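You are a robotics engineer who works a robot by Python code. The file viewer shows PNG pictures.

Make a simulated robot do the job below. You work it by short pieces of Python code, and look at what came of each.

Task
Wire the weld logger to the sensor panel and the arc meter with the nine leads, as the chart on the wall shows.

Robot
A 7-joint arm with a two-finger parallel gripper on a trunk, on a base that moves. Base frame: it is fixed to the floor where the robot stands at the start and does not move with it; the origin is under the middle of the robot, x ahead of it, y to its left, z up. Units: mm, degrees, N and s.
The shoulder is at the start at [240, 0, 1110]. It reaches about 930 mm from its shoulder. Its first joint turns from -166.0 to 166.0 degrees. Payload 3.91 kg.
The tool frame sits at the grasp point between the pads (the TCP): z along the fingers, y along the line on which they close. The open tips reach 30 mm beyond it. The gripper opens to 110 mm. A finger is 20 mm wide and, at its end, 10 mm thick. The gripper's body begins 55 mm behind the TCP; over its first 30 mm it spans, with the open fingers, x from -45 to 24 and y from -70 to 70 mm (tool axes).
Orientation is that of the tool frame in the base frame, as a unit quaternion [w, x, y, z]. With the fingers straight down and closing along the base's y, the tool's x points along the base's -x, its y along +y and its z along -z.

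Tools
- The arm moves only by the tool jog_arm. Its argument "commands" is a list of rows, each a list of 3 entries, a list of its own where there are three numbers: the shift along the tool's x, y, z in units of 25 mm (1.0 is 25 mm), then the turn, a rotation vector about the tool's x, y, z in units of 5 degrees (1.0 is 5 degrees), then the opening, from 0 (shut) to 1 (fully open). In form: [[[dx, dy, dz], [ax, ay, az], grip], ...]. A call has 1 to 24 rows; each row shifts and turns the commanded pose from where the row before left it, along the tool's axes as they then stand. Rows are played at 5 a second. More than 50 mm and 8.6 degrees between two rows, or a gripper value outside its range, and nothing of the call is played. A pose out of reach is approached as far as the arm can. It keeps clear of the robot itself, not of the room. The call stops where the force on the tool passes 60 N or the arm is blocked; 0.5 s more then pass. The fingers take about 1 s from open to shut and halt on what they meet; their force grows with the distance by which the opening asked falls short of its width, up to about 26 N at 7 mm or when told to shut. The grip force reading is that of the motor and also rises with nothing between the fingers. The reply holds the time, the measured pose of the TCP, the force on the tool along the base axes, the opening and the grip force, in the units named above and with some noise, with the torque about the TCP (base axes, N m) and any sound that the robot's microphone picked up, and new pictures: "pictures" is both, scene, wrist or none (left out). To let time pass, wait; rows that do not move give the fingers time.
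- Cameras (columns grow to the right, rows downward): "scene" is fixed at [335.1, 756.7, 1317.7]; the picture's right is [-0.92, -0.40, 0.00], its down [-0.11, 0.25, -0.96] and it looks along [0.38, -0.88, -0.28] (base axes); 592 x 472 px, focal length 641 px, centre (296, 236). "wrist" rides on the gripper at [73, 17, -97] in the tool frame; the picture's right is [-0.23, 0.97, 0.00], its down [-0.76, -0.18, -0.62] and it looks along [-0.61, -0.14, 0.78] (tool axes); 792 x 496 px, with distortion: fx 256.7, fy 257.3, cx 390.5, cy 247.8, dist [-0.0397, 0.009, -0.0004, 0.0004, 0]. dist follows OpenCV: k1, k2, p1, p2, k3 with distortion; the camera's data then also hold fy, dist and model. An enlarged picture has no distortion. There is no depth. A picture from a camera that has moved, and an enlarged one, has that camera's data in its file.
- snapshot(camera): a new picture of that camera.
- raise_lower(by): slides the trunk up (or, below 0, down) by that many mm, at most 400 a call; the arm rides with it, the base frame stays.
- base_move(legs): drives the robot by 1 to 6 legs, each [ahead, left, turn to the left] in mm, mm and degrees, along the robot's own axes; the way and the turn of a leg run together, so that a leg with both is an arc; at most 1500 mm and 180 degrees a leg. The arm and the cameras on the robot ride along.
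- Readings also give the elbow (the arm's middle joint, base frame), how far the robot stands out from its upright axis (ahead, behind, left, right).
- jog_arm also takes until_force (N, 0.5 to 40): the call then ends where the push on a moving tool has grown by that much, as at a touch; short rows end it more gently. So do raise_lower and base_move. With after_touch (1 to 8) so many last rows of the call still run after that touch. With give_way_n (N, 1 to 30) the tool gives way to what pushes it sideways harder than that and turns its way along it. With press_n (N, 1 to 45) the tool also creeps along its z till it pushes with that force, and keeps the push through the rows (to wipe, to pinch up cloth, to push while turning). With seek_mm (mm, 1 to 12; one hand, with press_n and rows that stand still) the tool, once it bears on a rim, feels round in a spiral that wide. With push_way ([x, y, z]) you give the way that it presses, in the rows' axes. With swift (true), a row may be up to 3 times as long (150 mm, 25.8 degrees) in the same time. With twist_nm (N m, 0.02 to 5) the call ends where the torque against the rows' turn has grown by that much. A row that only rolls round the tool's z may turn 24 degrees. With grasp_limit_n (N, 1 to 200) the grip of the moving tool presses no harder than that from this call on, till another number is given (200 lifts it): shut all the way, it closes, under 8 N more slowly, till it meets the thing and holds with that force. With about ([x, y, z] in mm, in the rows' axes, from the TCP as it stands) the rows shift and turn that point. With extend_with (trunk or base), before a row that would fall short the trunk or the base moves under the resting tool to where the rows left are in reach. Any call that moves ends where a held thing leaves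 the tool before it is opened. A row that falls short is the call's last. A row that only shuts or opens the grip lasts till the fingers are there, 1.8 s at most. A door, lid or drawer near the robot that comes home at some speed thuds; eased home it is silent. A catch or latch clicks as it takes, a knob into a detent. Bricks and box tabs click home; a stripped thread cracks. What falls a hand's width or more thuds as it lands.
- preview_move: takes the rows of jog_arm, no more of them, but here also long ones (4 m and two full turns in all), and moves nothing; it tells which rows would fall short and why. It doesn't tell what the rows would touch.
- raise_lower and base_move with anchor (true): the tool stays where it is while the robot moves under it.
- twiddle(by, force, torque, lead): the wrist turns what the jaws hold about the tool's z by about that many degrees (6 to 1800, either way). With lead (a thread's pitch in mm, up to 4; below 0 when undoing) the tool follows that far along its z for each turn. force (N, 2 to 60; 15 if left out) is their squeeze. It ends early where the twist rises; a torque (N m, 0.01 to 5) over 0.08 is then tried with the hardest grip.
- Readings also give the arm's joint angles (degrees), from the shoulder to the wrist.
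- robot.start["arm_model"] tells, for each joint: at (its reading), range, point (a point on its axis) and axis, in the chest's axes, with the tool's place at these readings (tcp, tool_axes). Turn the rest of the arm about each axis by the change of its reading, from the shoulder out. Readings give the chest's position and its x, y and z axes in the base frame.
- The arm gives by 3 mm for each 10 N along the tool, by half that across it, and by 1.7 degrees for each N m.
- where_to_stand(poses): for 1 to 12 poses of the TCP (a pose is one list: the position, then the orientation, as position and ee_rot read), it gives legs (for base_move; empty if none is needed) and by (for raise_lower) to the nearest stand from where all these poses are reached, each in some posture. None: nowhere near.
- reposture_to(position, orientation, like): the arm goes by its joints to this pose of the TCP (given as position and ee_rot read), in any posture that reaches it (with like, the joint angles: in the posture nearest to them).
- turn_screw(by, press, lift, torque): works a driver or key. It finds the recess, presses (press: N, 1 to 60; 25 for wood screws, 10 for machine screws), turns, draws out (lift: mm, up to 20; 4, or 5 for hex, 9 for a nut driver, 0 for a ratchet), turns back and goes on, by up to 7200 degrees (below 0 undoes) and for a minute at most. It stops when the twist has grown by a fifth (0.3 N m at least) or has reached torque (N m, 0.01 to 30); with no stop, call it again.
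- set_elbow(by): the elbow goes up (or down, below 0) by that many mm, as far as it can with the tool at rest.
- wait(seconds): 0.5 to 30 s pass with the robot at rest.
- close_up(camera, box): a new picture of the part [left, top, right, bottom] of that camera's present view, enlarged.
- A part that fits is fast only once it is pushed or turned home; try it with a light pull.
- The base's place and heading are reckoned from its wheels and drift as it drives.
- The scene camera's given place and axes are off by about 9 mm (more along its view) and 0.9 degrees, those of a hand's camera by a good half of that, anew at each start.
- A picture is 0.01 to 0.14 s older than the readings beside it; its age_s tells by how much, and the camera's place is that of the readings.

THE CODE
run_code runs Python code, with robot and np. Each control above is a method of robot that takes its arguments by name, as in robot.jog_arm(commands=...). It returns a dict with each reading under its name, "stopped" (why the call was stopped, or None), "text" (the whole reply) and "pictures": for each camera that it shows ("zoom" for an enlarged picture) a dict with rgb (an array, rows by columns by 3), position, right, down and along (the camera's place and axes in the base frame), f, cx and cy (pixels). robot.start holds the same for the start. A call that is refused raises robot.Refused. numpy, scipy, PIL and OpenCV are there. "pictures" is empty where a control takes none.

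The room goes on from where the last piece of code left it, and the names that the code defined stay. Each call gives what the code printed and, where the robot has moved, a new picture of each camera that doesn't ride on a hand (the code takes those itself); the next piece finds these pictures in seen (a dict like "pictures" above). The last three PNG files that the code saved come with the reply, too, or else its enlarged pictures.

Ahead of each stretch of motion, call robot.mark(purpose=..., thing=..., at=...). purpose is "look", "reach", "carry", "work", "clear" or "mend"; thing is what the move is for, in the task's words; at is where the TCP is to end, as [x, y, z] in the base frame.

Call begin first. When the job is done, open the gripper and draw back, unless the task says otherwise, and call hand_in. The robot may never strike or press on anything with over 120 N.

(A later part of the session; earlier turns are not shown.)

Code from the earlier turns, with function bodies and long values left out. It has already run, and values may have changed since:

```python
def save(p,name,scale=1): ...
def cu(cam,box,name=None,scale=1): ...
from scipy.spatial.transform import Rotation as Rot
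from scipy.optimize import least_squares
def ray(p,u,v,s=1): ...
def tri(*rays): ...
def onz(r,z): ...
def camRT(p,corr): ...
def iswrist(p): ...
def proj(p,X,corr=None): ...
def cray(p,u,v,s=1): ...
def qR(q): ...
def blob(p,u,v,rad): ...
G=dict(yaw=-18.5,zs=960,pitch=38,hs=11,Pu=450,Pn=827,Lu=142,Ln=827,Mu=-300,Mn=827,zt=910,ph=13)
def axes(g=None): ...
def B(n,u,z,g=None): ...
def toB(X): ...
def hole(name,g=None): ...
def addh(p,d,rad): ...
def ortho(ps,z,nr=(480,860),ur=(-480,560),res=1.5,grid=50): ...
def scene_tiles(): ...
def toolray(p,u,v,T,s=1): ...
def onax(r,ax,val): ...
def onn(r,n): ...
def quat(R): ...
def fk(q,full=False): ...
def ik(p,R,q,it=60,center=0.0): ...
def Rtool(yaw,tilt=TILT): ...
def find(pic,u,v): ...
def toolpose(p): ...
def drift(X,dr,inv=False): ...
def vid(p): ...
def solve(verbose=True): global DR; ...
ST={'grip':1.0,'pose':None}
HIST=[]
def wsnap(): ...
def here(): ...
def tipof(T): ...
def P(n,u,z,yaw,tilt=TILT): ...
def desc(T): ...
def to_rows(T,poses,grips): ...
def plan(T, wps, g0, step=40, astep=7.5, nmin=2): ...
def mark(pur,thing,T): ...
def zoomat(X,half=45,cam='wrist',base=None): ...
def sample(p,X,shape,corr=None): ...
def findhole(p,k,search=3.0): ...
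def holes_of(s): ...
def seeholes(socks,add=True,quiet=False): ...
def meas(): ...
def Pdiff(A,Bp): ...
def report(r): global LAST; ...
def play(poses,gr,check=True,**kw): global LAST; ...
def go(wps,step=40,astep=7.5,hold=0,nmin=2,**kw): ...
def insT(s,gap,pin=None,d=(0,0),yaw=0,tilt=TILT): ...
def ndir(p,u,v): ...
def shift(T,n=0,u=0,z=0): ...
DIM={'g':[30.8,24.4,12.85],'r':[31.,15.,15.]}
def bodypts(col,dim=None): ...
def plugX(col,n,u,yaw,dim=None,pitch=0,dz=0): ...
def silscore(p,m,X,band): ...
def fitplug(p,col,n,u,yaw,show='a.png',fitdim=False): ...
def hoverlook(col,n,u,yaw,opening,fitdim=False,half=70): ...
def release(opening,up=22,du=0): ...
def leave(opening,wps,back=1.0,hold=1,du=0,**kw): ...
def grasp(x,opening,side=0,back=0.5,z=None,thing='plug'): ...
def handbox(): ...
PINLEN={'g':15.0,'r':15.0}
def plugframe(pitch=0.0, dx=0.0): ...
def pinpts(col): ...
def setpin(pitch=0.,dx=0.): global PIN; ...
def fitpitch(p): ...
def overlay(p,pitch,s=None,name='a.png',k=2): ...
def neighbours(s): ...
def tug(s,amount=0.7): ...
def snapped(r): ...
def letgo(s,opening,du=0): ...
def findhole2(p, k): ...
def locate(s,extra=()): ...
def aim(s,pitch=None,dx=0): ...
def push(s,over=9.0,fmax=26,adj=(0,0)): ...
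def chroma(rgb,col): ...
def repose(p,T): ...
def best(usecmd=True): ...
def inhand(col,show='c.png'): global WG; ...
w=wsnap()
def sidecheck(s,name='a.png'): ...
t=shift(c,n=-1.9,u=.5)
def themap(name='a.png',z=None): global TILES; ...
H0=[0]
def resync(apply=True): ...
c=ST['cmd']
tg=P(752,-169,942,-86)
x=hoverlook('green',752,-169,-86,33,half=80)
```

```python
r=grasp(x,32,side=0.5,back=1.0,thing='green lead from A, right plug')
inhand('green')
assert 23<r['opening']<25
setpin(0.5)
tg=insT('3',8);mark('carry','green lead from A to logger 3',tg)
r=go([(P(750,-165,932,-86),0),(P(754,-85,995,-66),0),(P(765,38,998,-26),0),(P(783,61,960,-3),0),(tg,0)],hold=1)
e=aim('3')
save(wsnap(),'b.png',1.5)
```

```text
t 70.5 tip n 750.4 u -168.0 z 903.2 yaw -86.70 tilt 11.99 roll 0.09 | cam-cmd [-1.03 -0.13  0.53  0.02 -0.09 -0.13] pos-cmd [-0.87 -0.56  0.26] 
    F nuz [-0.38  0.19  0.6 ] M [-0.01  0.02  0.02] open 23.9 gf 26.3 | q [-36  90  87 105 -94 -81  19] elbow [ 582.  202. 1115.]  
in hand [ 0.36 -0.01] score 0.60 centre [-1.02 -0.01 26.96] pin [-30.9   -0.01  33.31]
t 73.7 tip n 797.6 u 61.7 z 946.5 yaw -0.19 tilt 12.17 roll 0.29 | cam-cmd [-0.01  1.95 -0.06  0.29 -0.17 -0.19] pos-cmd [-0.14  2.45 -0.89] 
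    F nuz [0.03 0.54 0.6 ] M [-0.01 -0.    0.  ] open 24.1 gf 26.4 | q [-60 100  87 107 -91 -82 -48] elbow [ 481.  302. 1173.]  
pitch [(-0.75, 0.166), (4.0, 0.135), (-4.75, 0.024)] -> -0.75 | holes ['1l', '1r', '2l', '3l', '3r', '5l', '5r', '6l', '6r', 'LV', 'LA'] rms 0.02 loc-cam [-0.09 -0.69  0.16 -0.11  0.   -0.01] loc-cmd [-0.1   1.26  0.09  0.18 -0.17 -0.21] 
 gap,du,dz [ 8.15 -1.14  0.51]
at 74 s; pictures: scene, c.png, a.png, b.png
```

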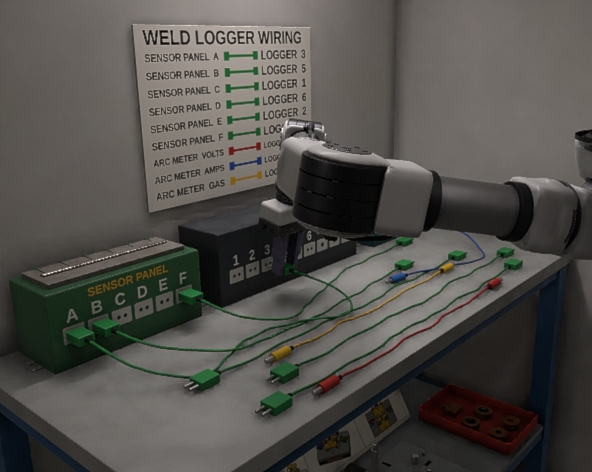

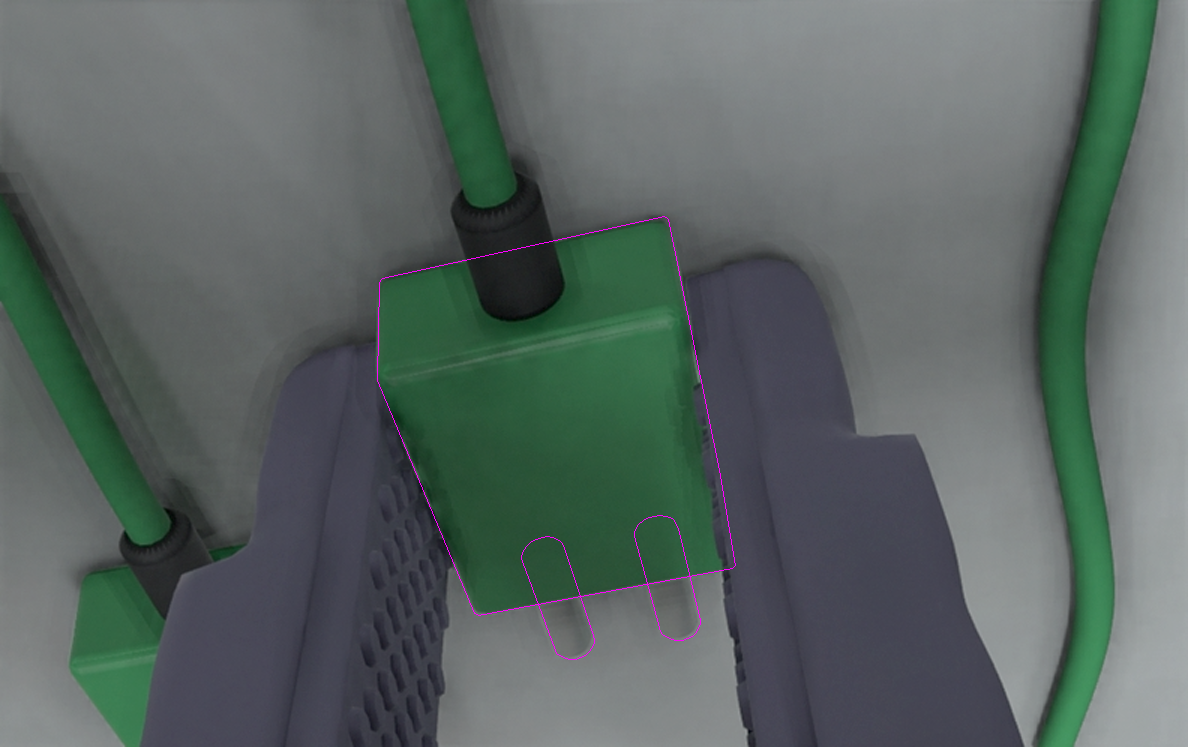

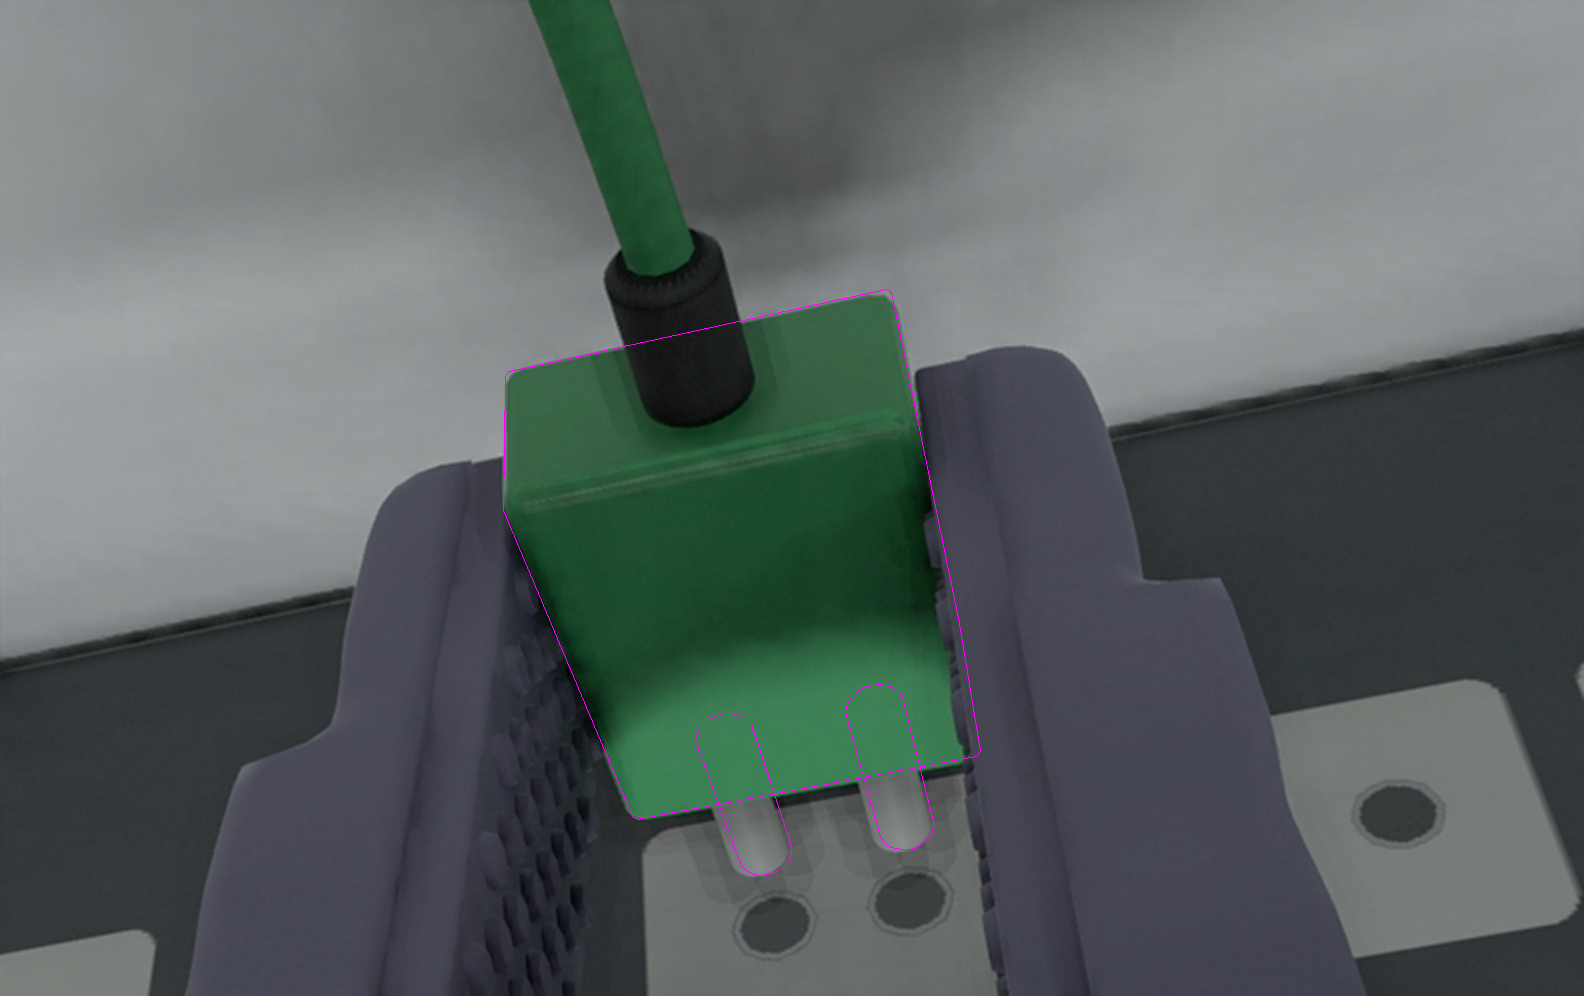

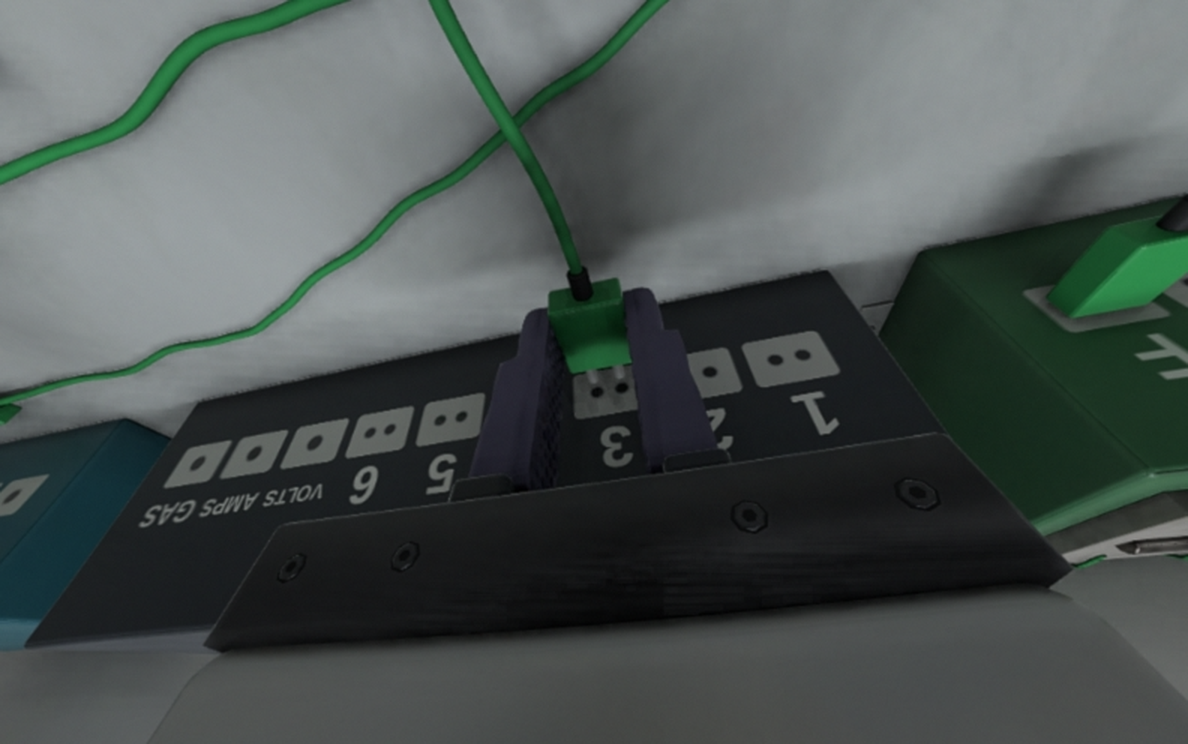

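```python
r=push('3',adj=(0,-0.3))
if snapped(r): r=tug('3',1.4)
themap()
p=cu('scene',[170,250,380,400],'b.png',2)
```

```text
t 76.3 tip n 819.7 u 59.1 z 947.0 yaw 0.05 tilt 10.55 roll 0.16 | cam-cmd [-9.99 -0.15  0.19  0.16  1.45  0.05] pos-cmd [-9.7  -0.12  0.21] 
    F nuz [-6.92  0.88  1.2 ] M [0.03 0.02 0.04] open 23.6 gf 25.8 | q [-56  99  88 101 -92 -84 -46] elbow [ 498.  291. 1168.] stopped in row 10: the force on the tool changed by as much as was asked; the commanded pose now lies on the row's line, as far along as the tool got ['heard: snap', "stopped in row 10: the force on the tool changed by as much as was asked; the commanded pose now lies on the row's line, as far along as the tool got"]
pin depth 14.2
t 77.2 tip n 821.1 u 59.0 z 946.1 yaw 0.02 tilt 11.05 roll 0.19 | cam-cmd [ 2.95 -0.08 -0.89  0.02 -0.46 -0.04] pos-cmd [ 1.8   0.08 -0.16] 
    F nuz [-1.17  0.04  2.6 ] M [-0.02 -0.06  0.03] open 23.6 gf 26.1 | q [-56  99  87 101 -91 -83 -46] elbow [ 498.  292. 1168.]  ['mean force: [-0.73, 0.57, 3.48]']
moved back -0.7
at 77 s; pictures: scene, a.png, b.png
```

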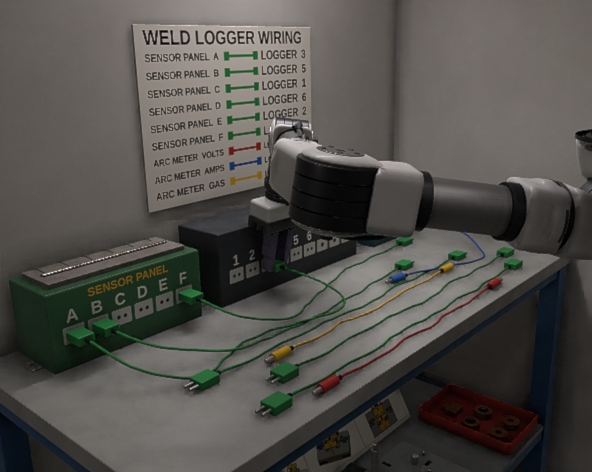

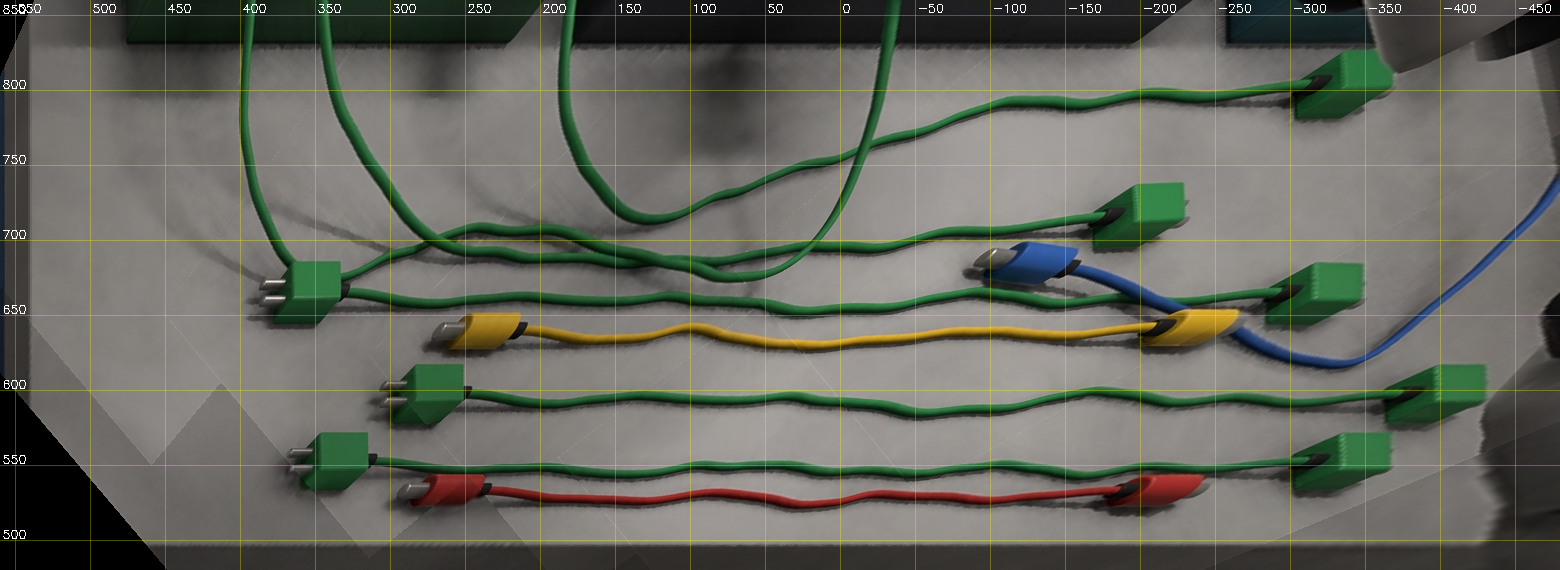

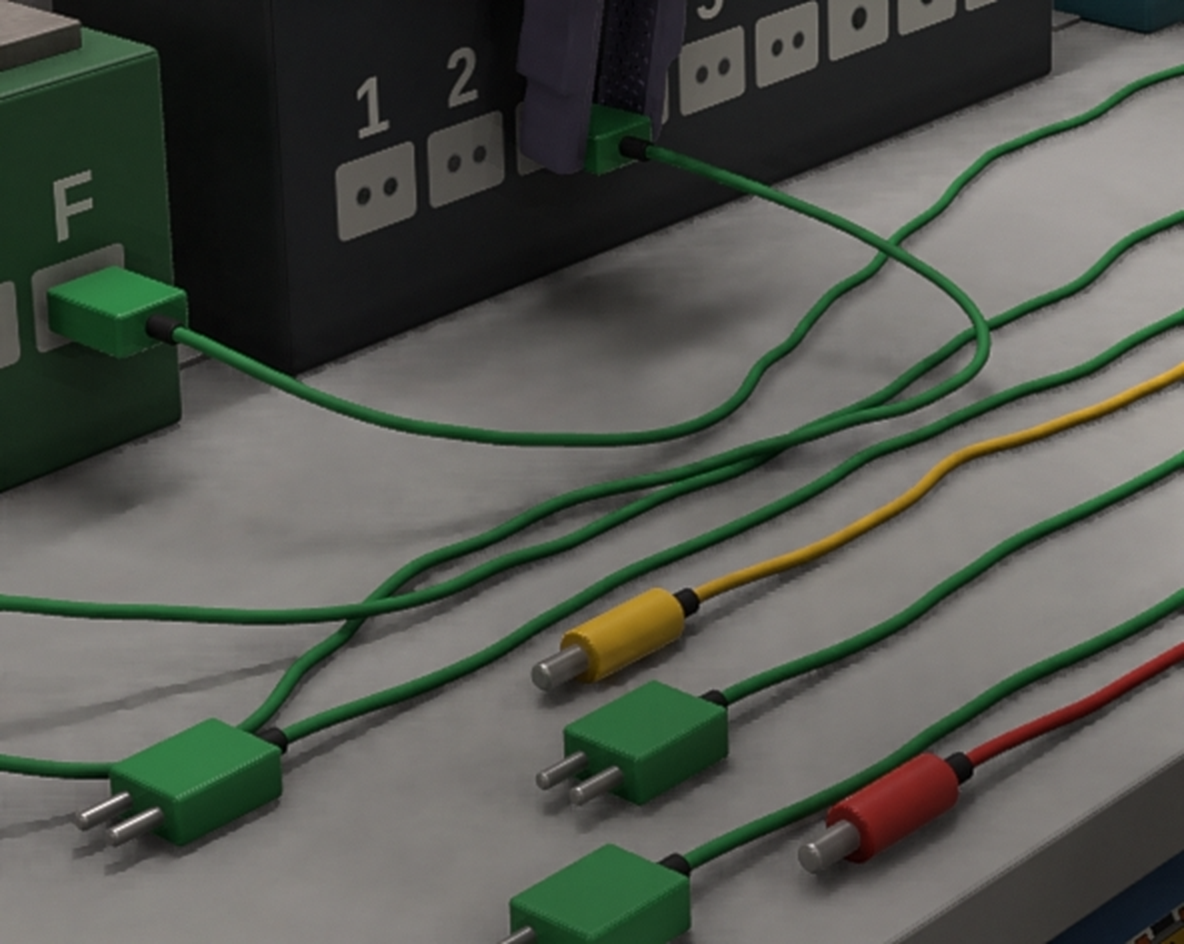

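```python
c=ST['cmd'];t=shift(c,n=-1.8,z=.5)
mark('work','light pull on the plug in logger 3',t)
r=play([t,t],[0,0])
assert toB(np.array(r['contact_force']))[0]>1.5
r=letgo('3',33)
ST['cmd']=meas();HIST[-1]['cmd']=ST['cmd'];H0[0]=len(HIST)-1
c=ST['cmd'];tg=P(713.5,-198,942,-87)
mark('reach','green lead from B, right plug',tg)
r=go([(shift(c,n=-6,z=26),33),(P(765,-50,990,-42),33),(P(716,-190,965,-84),33),(tg,33)],hold=1)
resync()
x=hoverlook('green',713.5,-198,-87,33,half=80)
```

```text
t 77.7 tip n 820.1 u 60.2 z 946.4 yaw -0.02 tilt 11.28 roll 0.21 | cam-cmd [ 3.84  1.13 -1.1   0.04 -0.69 -0.08] pos-cmd [ 3.59  0.16 -0.73] 
    F nuz [ 5.66 -0.24  1.6 ] M [ 0.03 -0.16  0.01] open 23.6 gf 25.9 | q [-56  99  87 102 -91 -83 -46] elbow [ 497.  292. 1164.]  
t 78.5 tip n 818.4 u 59.8 z 946.5 yaw 0.08 tilt 10.63 roll 0.26 | cam-cmd [ 1.1   0.71 -1.01  0.09 -0.04  0.03] pos-cmd [ 1.75  1.95 -2.5 ] 
    F nuz [ 0.19 -0.57  0.3 ] M [ 0.01 -0.03 -0.03] open 33.0 gf 0.1 | q [-56  99  87 101 -92 -84 -46] elbow [ 497.  293. 1169.]  
t 81.9 tip n 716.2 u -199.3 z 942.5 yaw -86.95 tilt 11.91 roll 0.23 | cam-cmd [ 2.66 -1.34  0.46  0.1  -0.23  0.05] pos-cmd [ 4.08 -0.35  0.33] 
    F nuz [0.57 0.82 0.1 ] M [-0.02 -0.01 -0.01] open 33.0 gf 0.0 | q [-34  94  83 109 -98 -84  12] elbow [ 589.  186. 1137.]  
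offset [ 1.56 -0.45  0.2 ] [ 0.02 -0.09  0.16] n 2 rms 0.6810195157043125
plug green [ 712.19 -194.05  -87.95] score 0.73
at 82 s; pictures: scene, a.png
```

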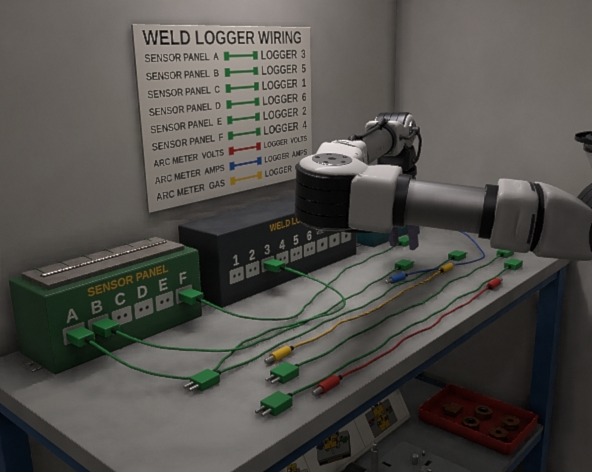

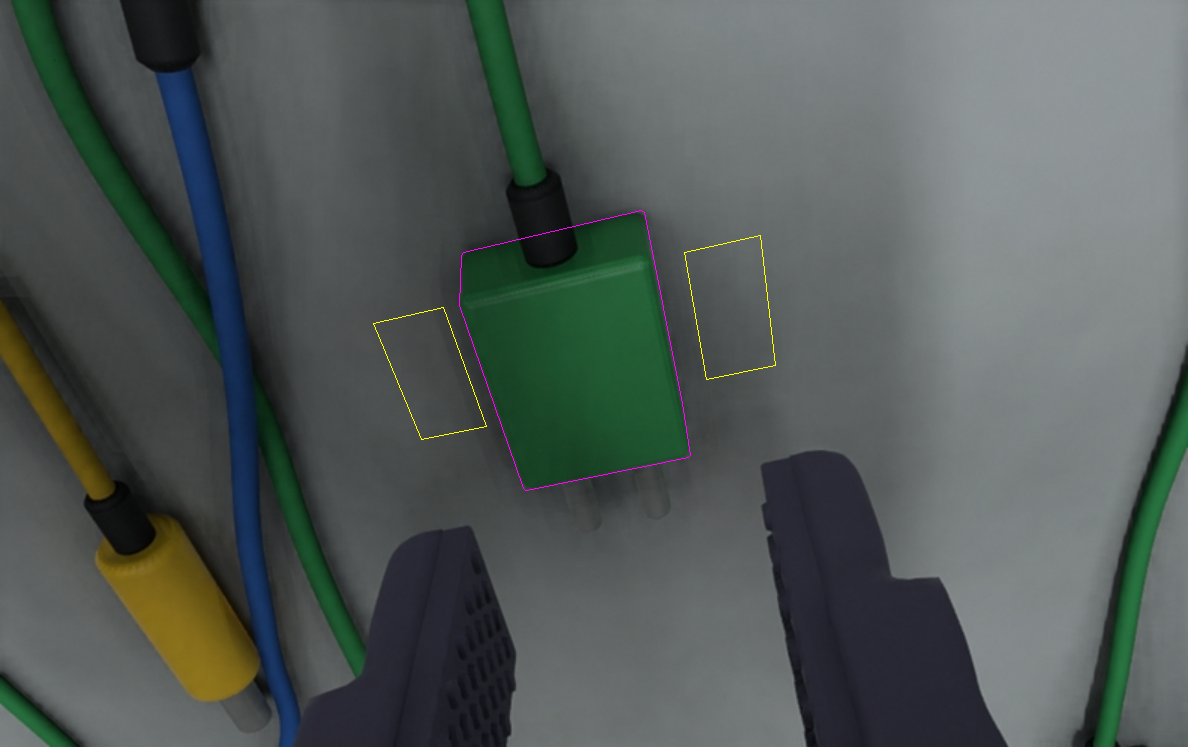

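```python
r=grasp(x,33,side=-0.7,back=1.0,thing='green lead from B, right plug')
inhand('green')
assert 23<r['opening']<25
setpin(0.)
tg=insT('5',8);mark('carry','green lead from B to logger 5',tg)
r=go([(P(714,-190,935,-87),0),(P(735,-120,985,-62),0),(P(765,-28,985,-22),0),(P(784,-16,957,-3),0),(tg,0)],hold=1)
resync()
e=aim('5')
```

```text
t 84.1 tip n 708.0 u -191.7 z 902.3 yaw -88.26 tilt 12.03 roll -0.05 | cam-cmd [-3.41  1.39 -0.35 -0.03  0.05 -0.31] pos-cmd [-2.29  0.68 -0.65] 
    F nuz [-2.91  0.83  4.7 ] M [0.08 0.01 0.06] open 23.9 gf 26.4 | q [-35  91  87 111 -94 -81  13] elbow [ 585.  197. 1114.]  
in hand [1.38 0.03] score 0.59 centre [-2.18  0.02 26.42] pin [-32.06   0.02  32.78]
t 87.6 tip n 795.3 u -16.2 z 947.7 yaw -0.36 tilt 12.02 roll -0.10 | cam-cmd [-1.24  0.13  1.58 -0.1  -0.02 -0.36] pos-cmd [-0.25 -0.32  0.38] 
    F nuz [ 0.19  0.38 -0.1 ] M [-0.   -0.02  0.01] open 24.1 gf 26.1 | q [-51 100  87 108 -91 -83 -57] elbow [ 520.  268. 1174.]  
offset [-0.21 -0.02  0.32] [-0.02 -0.02 -0.06] n 3 rms 0.716700376751964
pitch [(-0.75, 0.174), (3.0, 0.15), (11.75, 0.126)] -> -0.75 | holes ['1l', '1r', '2l', '2r', '4l', '5l', '5r', 'LV', 'LA', 'LG'] rms 0.02 loc-cam [ 0.56  0.06 -0.64  0.    0.    0.  ] loc-cmd [-0.52  0.24  0.61 -0.08  0.01 -0.3 ] 
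 gap,du,dz [ 8.7   0.01 -0.53]
at 88 s; pictures: scene, c.png, a.png
```

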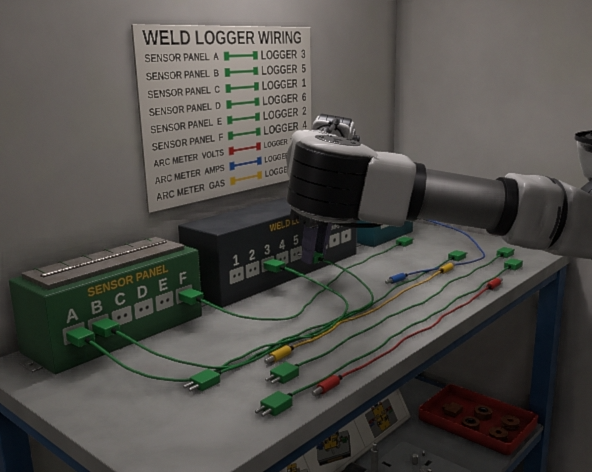

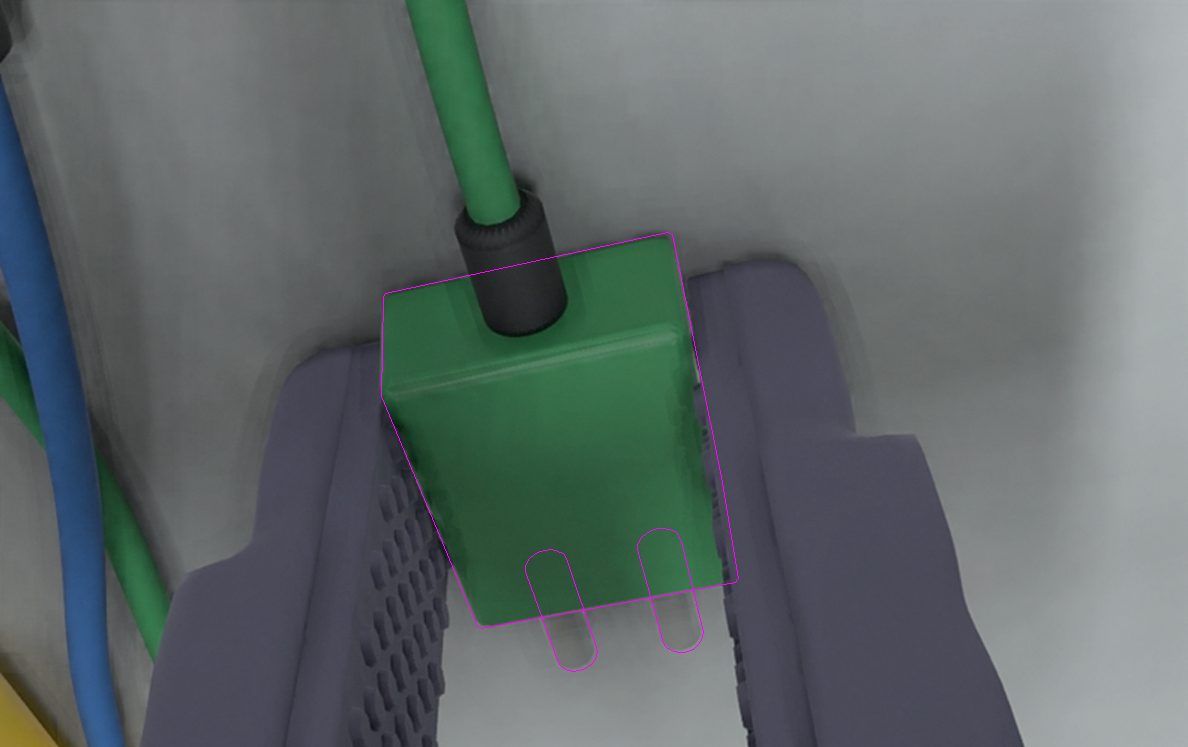

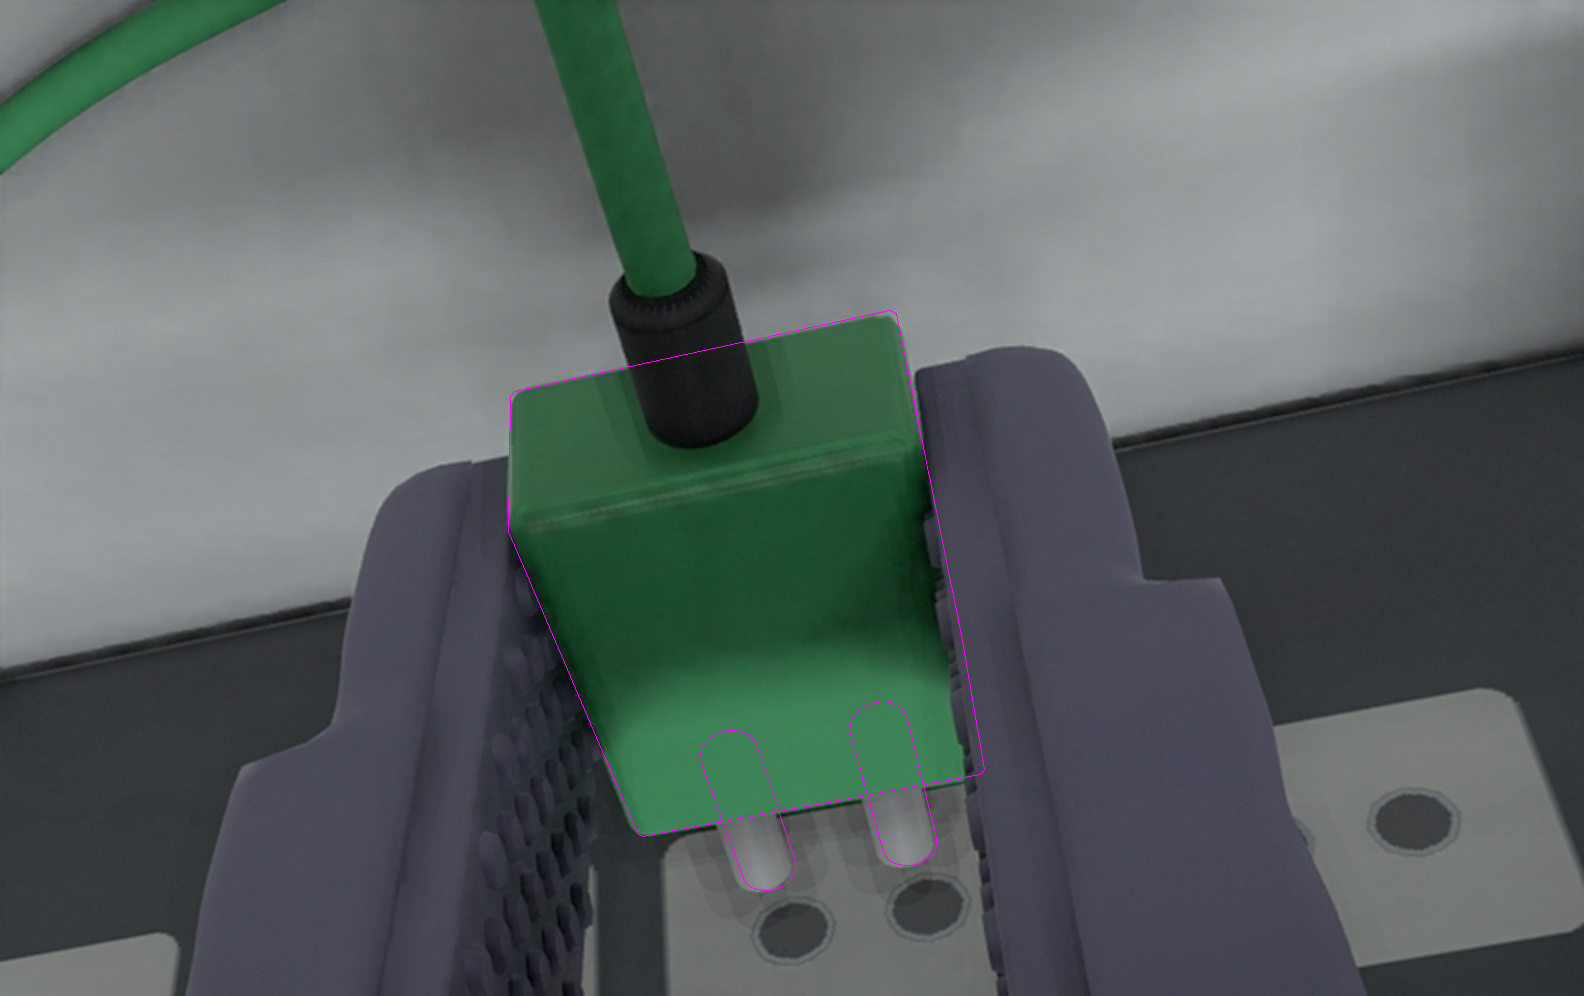

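```python
ZG=903.4
r=push('5',over=8,fmax=32,adj=(0.2,0))
if snapped(r): r=tug('5',1.4)
themap()
p=cu('scene',[170,250,380,400],'b.png',2)
```

```text
t 89.6 tip n 819.5 u -15.0 z 946.3 yaw -0.37 tilt 11.02 roll -0.06 | cam-cmd [-8.28  1.01  0.17 -0.04  1.01 -0.31] pos-cmd [-8.1   0.34 -0.41] 
    F nuz [-22.     2.24   3.2 ] M [0.03 0.33 0.13] open 24.3 gf 26.4 | q [-48 100  88 101 -91 -83 -54] elbow [ 536.  255. 1170.]  ['heard: snap']
pin depth 15.0
t 90.7 tip n 819.7 u -15.8 z 946.1 yaw -0.18 tilt 12.43 roll -0.08 | cam-cmd [ 1.87  0.26 -0.12 -0.06 -0.41 -0.12] pos-cmd [ 2.4  -0.67  0.54] 
    F nuz [ 7.59 -0.66 -0.3 ] M [-0.02 -0.2  -0.01] open 24.3 gf 26.0 | q [-48 100  88 103 -90 -82 -55] elbow [ 531.  261. 1170.]  ['mean force: [5.11, -0.79, 1.56]']
moved back -0.4
at 91 s; pictures: scene, a.png, b.png
```

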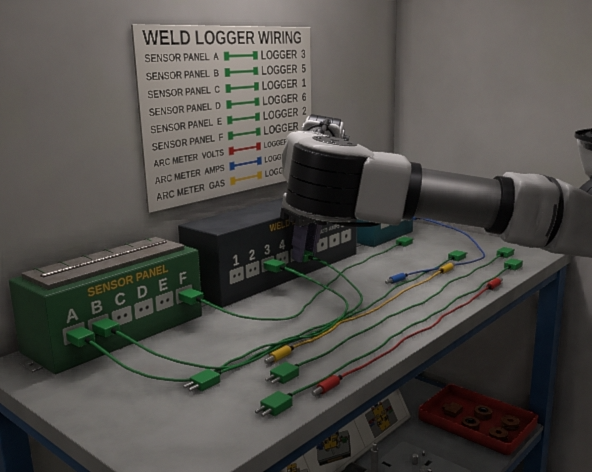

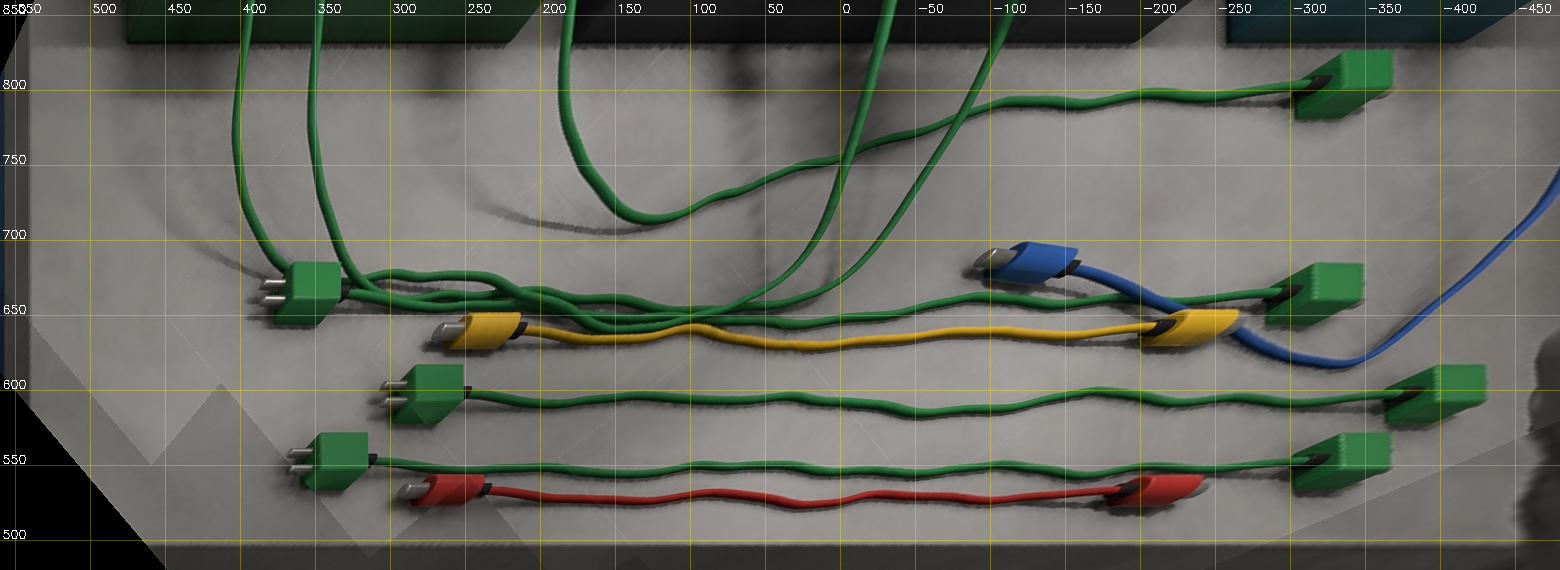

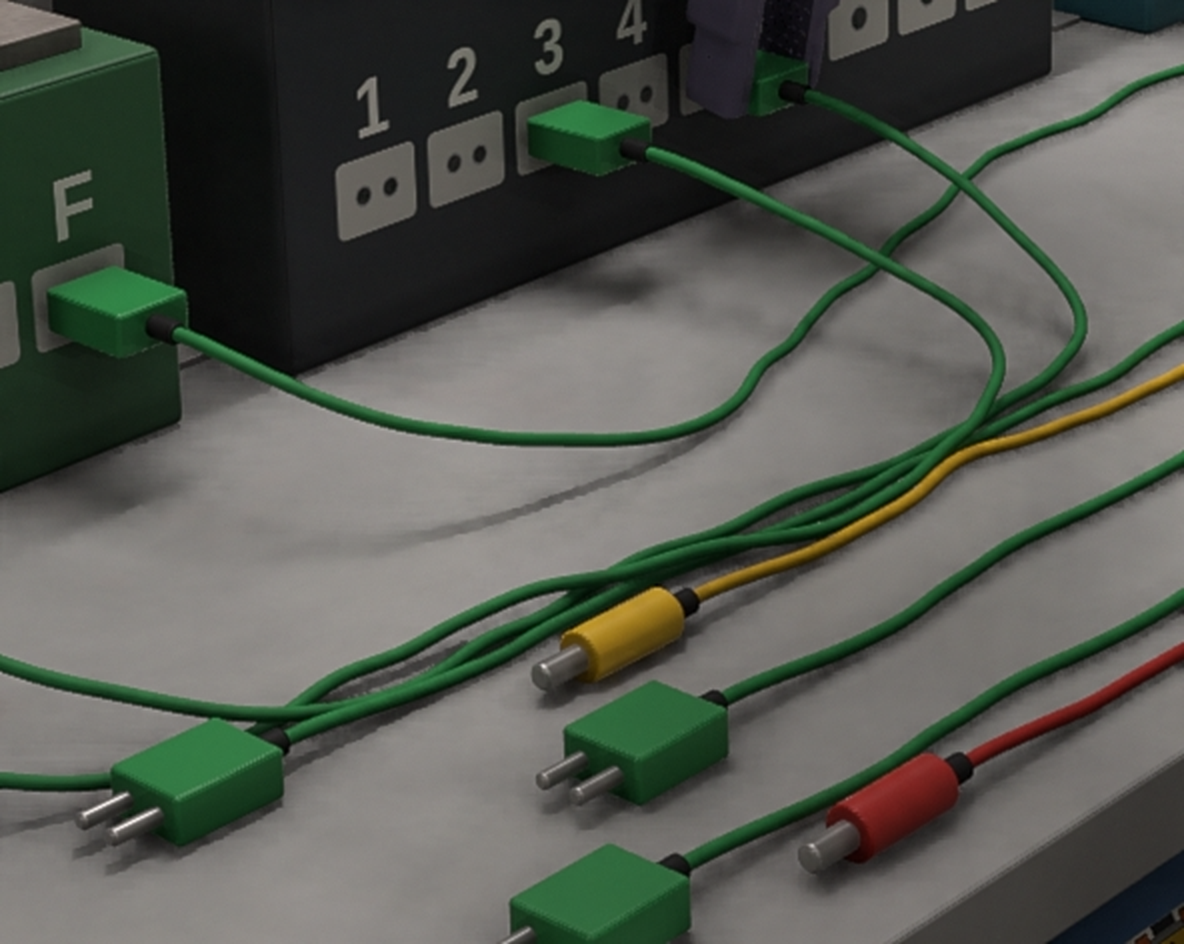

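```python
p=zoomat(B(683,-122,906),half=22,cam='scene');xb=fitplug(p,'blue',683,-122,75,show=None)
r=letgo('5',32)
c=ST['cmd'];tg=P(xb[0],xb[1],942,xb[2])
mark('reach','blue lead, free plug',tg)
r=go([(shift(c,n=-6,z=26),32),(P(745,-85,990,xb[2]*.55),25),(P(xb[0]+2,xb[1]+2,962,xb[2]-3),23),(tg,23)],hold=1)
resync()
x=hoverlook('blue',*xb,22,half=80)
```

```text
plug blue [ 681.21 -122.08   81.43] score 0.74
t 91.7 tip n 817.5 u -16.9 z 945.3 yaw -0.43 tilt 11.91 roll -0.18 | cam-cmd [-1.4  -0.85 -0.88 -0.16  0.11 -0.37] pos-cmd [-1.51 -0.2  -0.92] 
    F nuz [-0.95  0.32 -0.1 ] M [ 0.02 -0.    0.01] open 32.1 gf 0.1 | q [-49 100  88 103 -90 -83 -55] elbow [ 532.  259. 1172.]  
t 94.7 tip n 680.5 u -120.7 z 941.9 yaw 81.09 tilt 12.33 roll 0.09 | cam-cmd [-0.72  1.38 -0.08  0.34  0.04 -0.34] pos-cmd [ 0.06  0.29 -1.51] 
    F nuz [-0.35  0.41 -0.3 ] M [-0.01 -0.   -0.02] open 23.1 gf 0.1 | q [ -33  107   91  115 -101  -94 -162] elbow [ 580.  177. 1209.]  
offset [-0.35  0.04 -0.33] [ 0.03  0.02 -0.12] n 5 rms 0.826466473770176
plug blue [ 681.12 -119.88   79.44] score 0.73
at 95 s; pictures: scene, a.png
```

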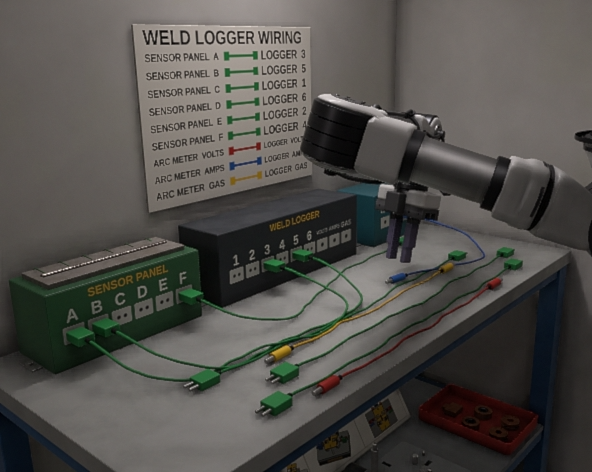

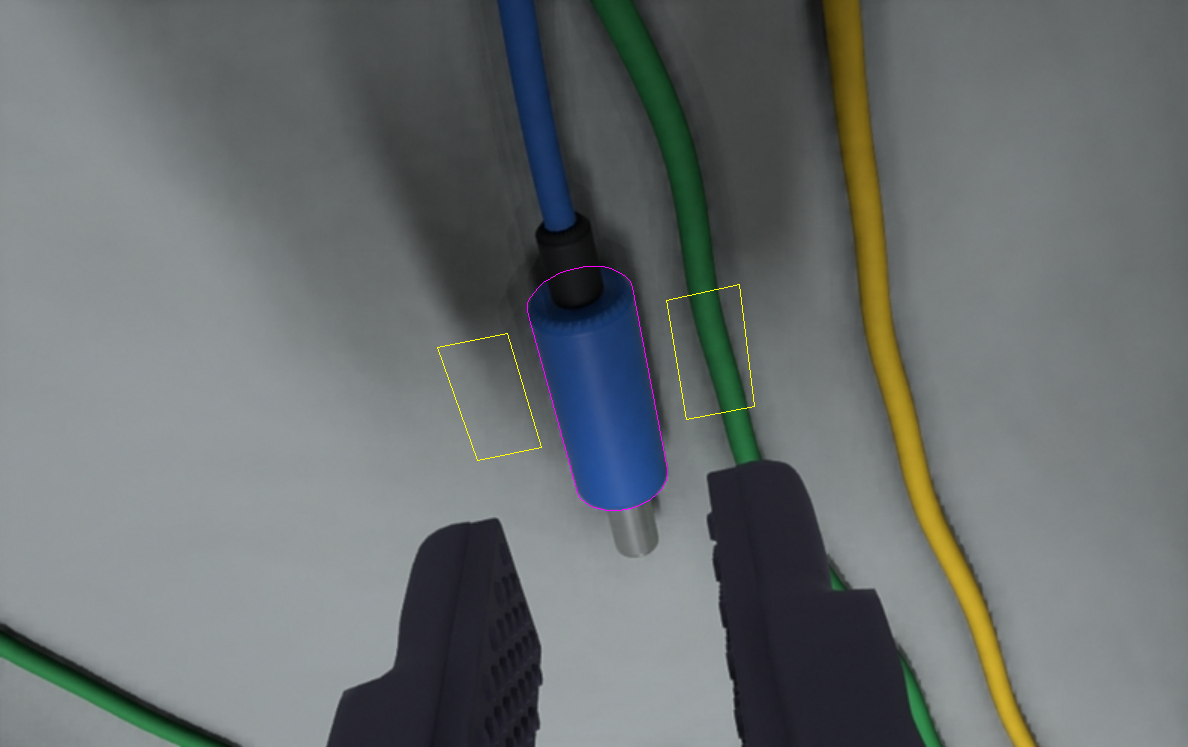

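```python
def grasp_off(x,col,side,clear=3.0,back=0.7,thing='plug',zmid=906.6):
    n,u,yaw=x;a=np.radians(yaw);W=DIM['g' if col=='green' else 'r'][1]
    n+=-back*np.cos(a)-side*np.sin(a);u+=-back*np.sin(a)+side*np.cos(a)
    op=W+2*(abs(side)+clear);tg=P(n,u,ZG,yaw);mark('reach',thing,tg);ST['thing']=thing
    poses,gr=plan(ST['cmd'],[(P(n,u,921,yaw),op)],ST['grip'],step=20,astep=6,nmin=2)
    gr=[op/110]*len(gr)
    poses+=[P(n,u,912,yaw),P(n,u,zmid+1,yaw),P(n,u,zmid,yaw),P(n,u,zmid,yaw),tg,tg];gr+=[op/110]*3+[(W+3.5)/110]*2+[0]
    return play(poses,gr)
r=grasp_off(x,'blue',-6.5,thing='blue lead, free plug')
inhand('blue')
```

```text
t 97.6 tip n 686.8 u -123.0 z 903.6 yaw 79.38 tilt 11.98 roll -0.17 | cam-cmd [-0.58 -1.22  0.21 -0.05 -0.17 -0.06] pos-cmd [-1.07 -0.76 -0.65] 
    F nuz [0.   0.63 0.4 ] M [-0.01 -0.03 -0.03] open 12.2 gf 26.0 | q [ -32  104   95  115  -97  -91 -160] elbow [ 586.  174. 1193.]  
in hand [ 0.04 -0.08] score 0.41 centre [-0.76 -0.09 26.61] pin [-30.01  -0.09  32.83]
at 98 s; pictures: scene, c.png
```

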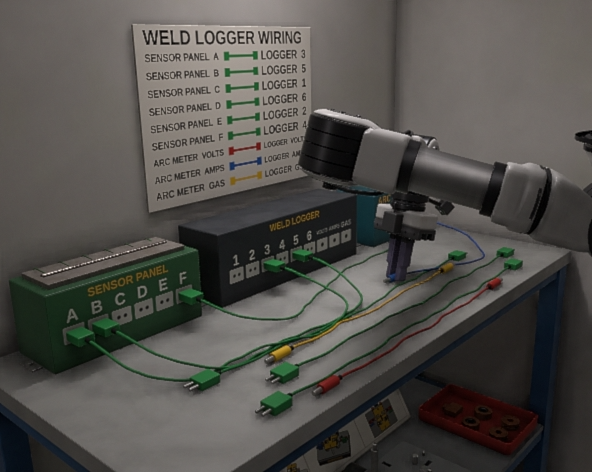

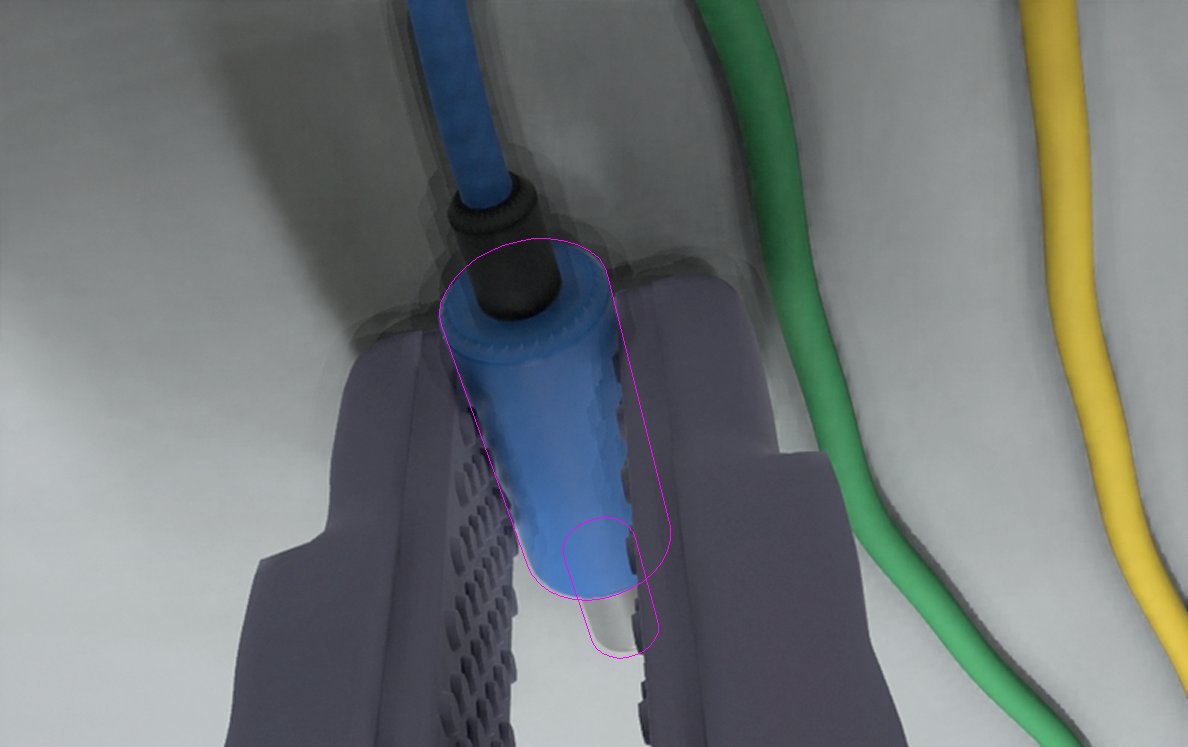

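```python
DIM['r']=[31.3,14.,14.];PINLEN['r']=13.7
inhand('blue',show=None)
tg=insT('LA',8);mark('carry','blue lead to logger AMPS',tg)
r=go([(P(680,-118,945,76),0),(P(662,-100,1030,64),0),(P(665,-90,1085,48),0),(P(745,-112,1050,22),0),(P(785,-129,962,3),0),(tg,0)],hold=1,step=40)
e=aim('LA')
sidecheck('LA','b.png')
themap('c.png')
```

```text
in hand [-0.01 -0.1 ] score 0.42 centre [-0.71 -0.11 26.6 ] pin [-29.42  -0.11  32.7 ]
t 100.9 tip n 796.8 u -131.2 z 944.1 yaw -0.35 tilt 11.85 roll -0.40 | cam-cmd [-2.33 -0.99 -2.5  -0.4   0.15 -0.35] pos-cmd [-2.21 -0.08 -1.9 ] 
    F nuz [-0.03  0.41 -0.8 ] M [-0.01 -0.01  0.01] open 12.2 gf 26.0 | q [-35  96  85 103 -86 -88 -68] elbow [ 581.  195. 1150.]  
pitch [(-0.5, 0.07), (6.0, 0.056), (7.75, 0.024)] -> -0.5 | holes ['4l', '4r', '6l', '6r', 'LV', 'MG'] rms 0.03 loc-cam [ 0.92  1.48  0.16  0.06 -0.02  0.15] loc-cmd [-1.41  0.49 -2.34 -0.34  0.13 -0.2 ] 
 gap,du,dz [ 9.4  -0.41  2.67]
px/mm 11.91228501402402
at 101 s; pictures: scene, a.png, b.png, c.png
```

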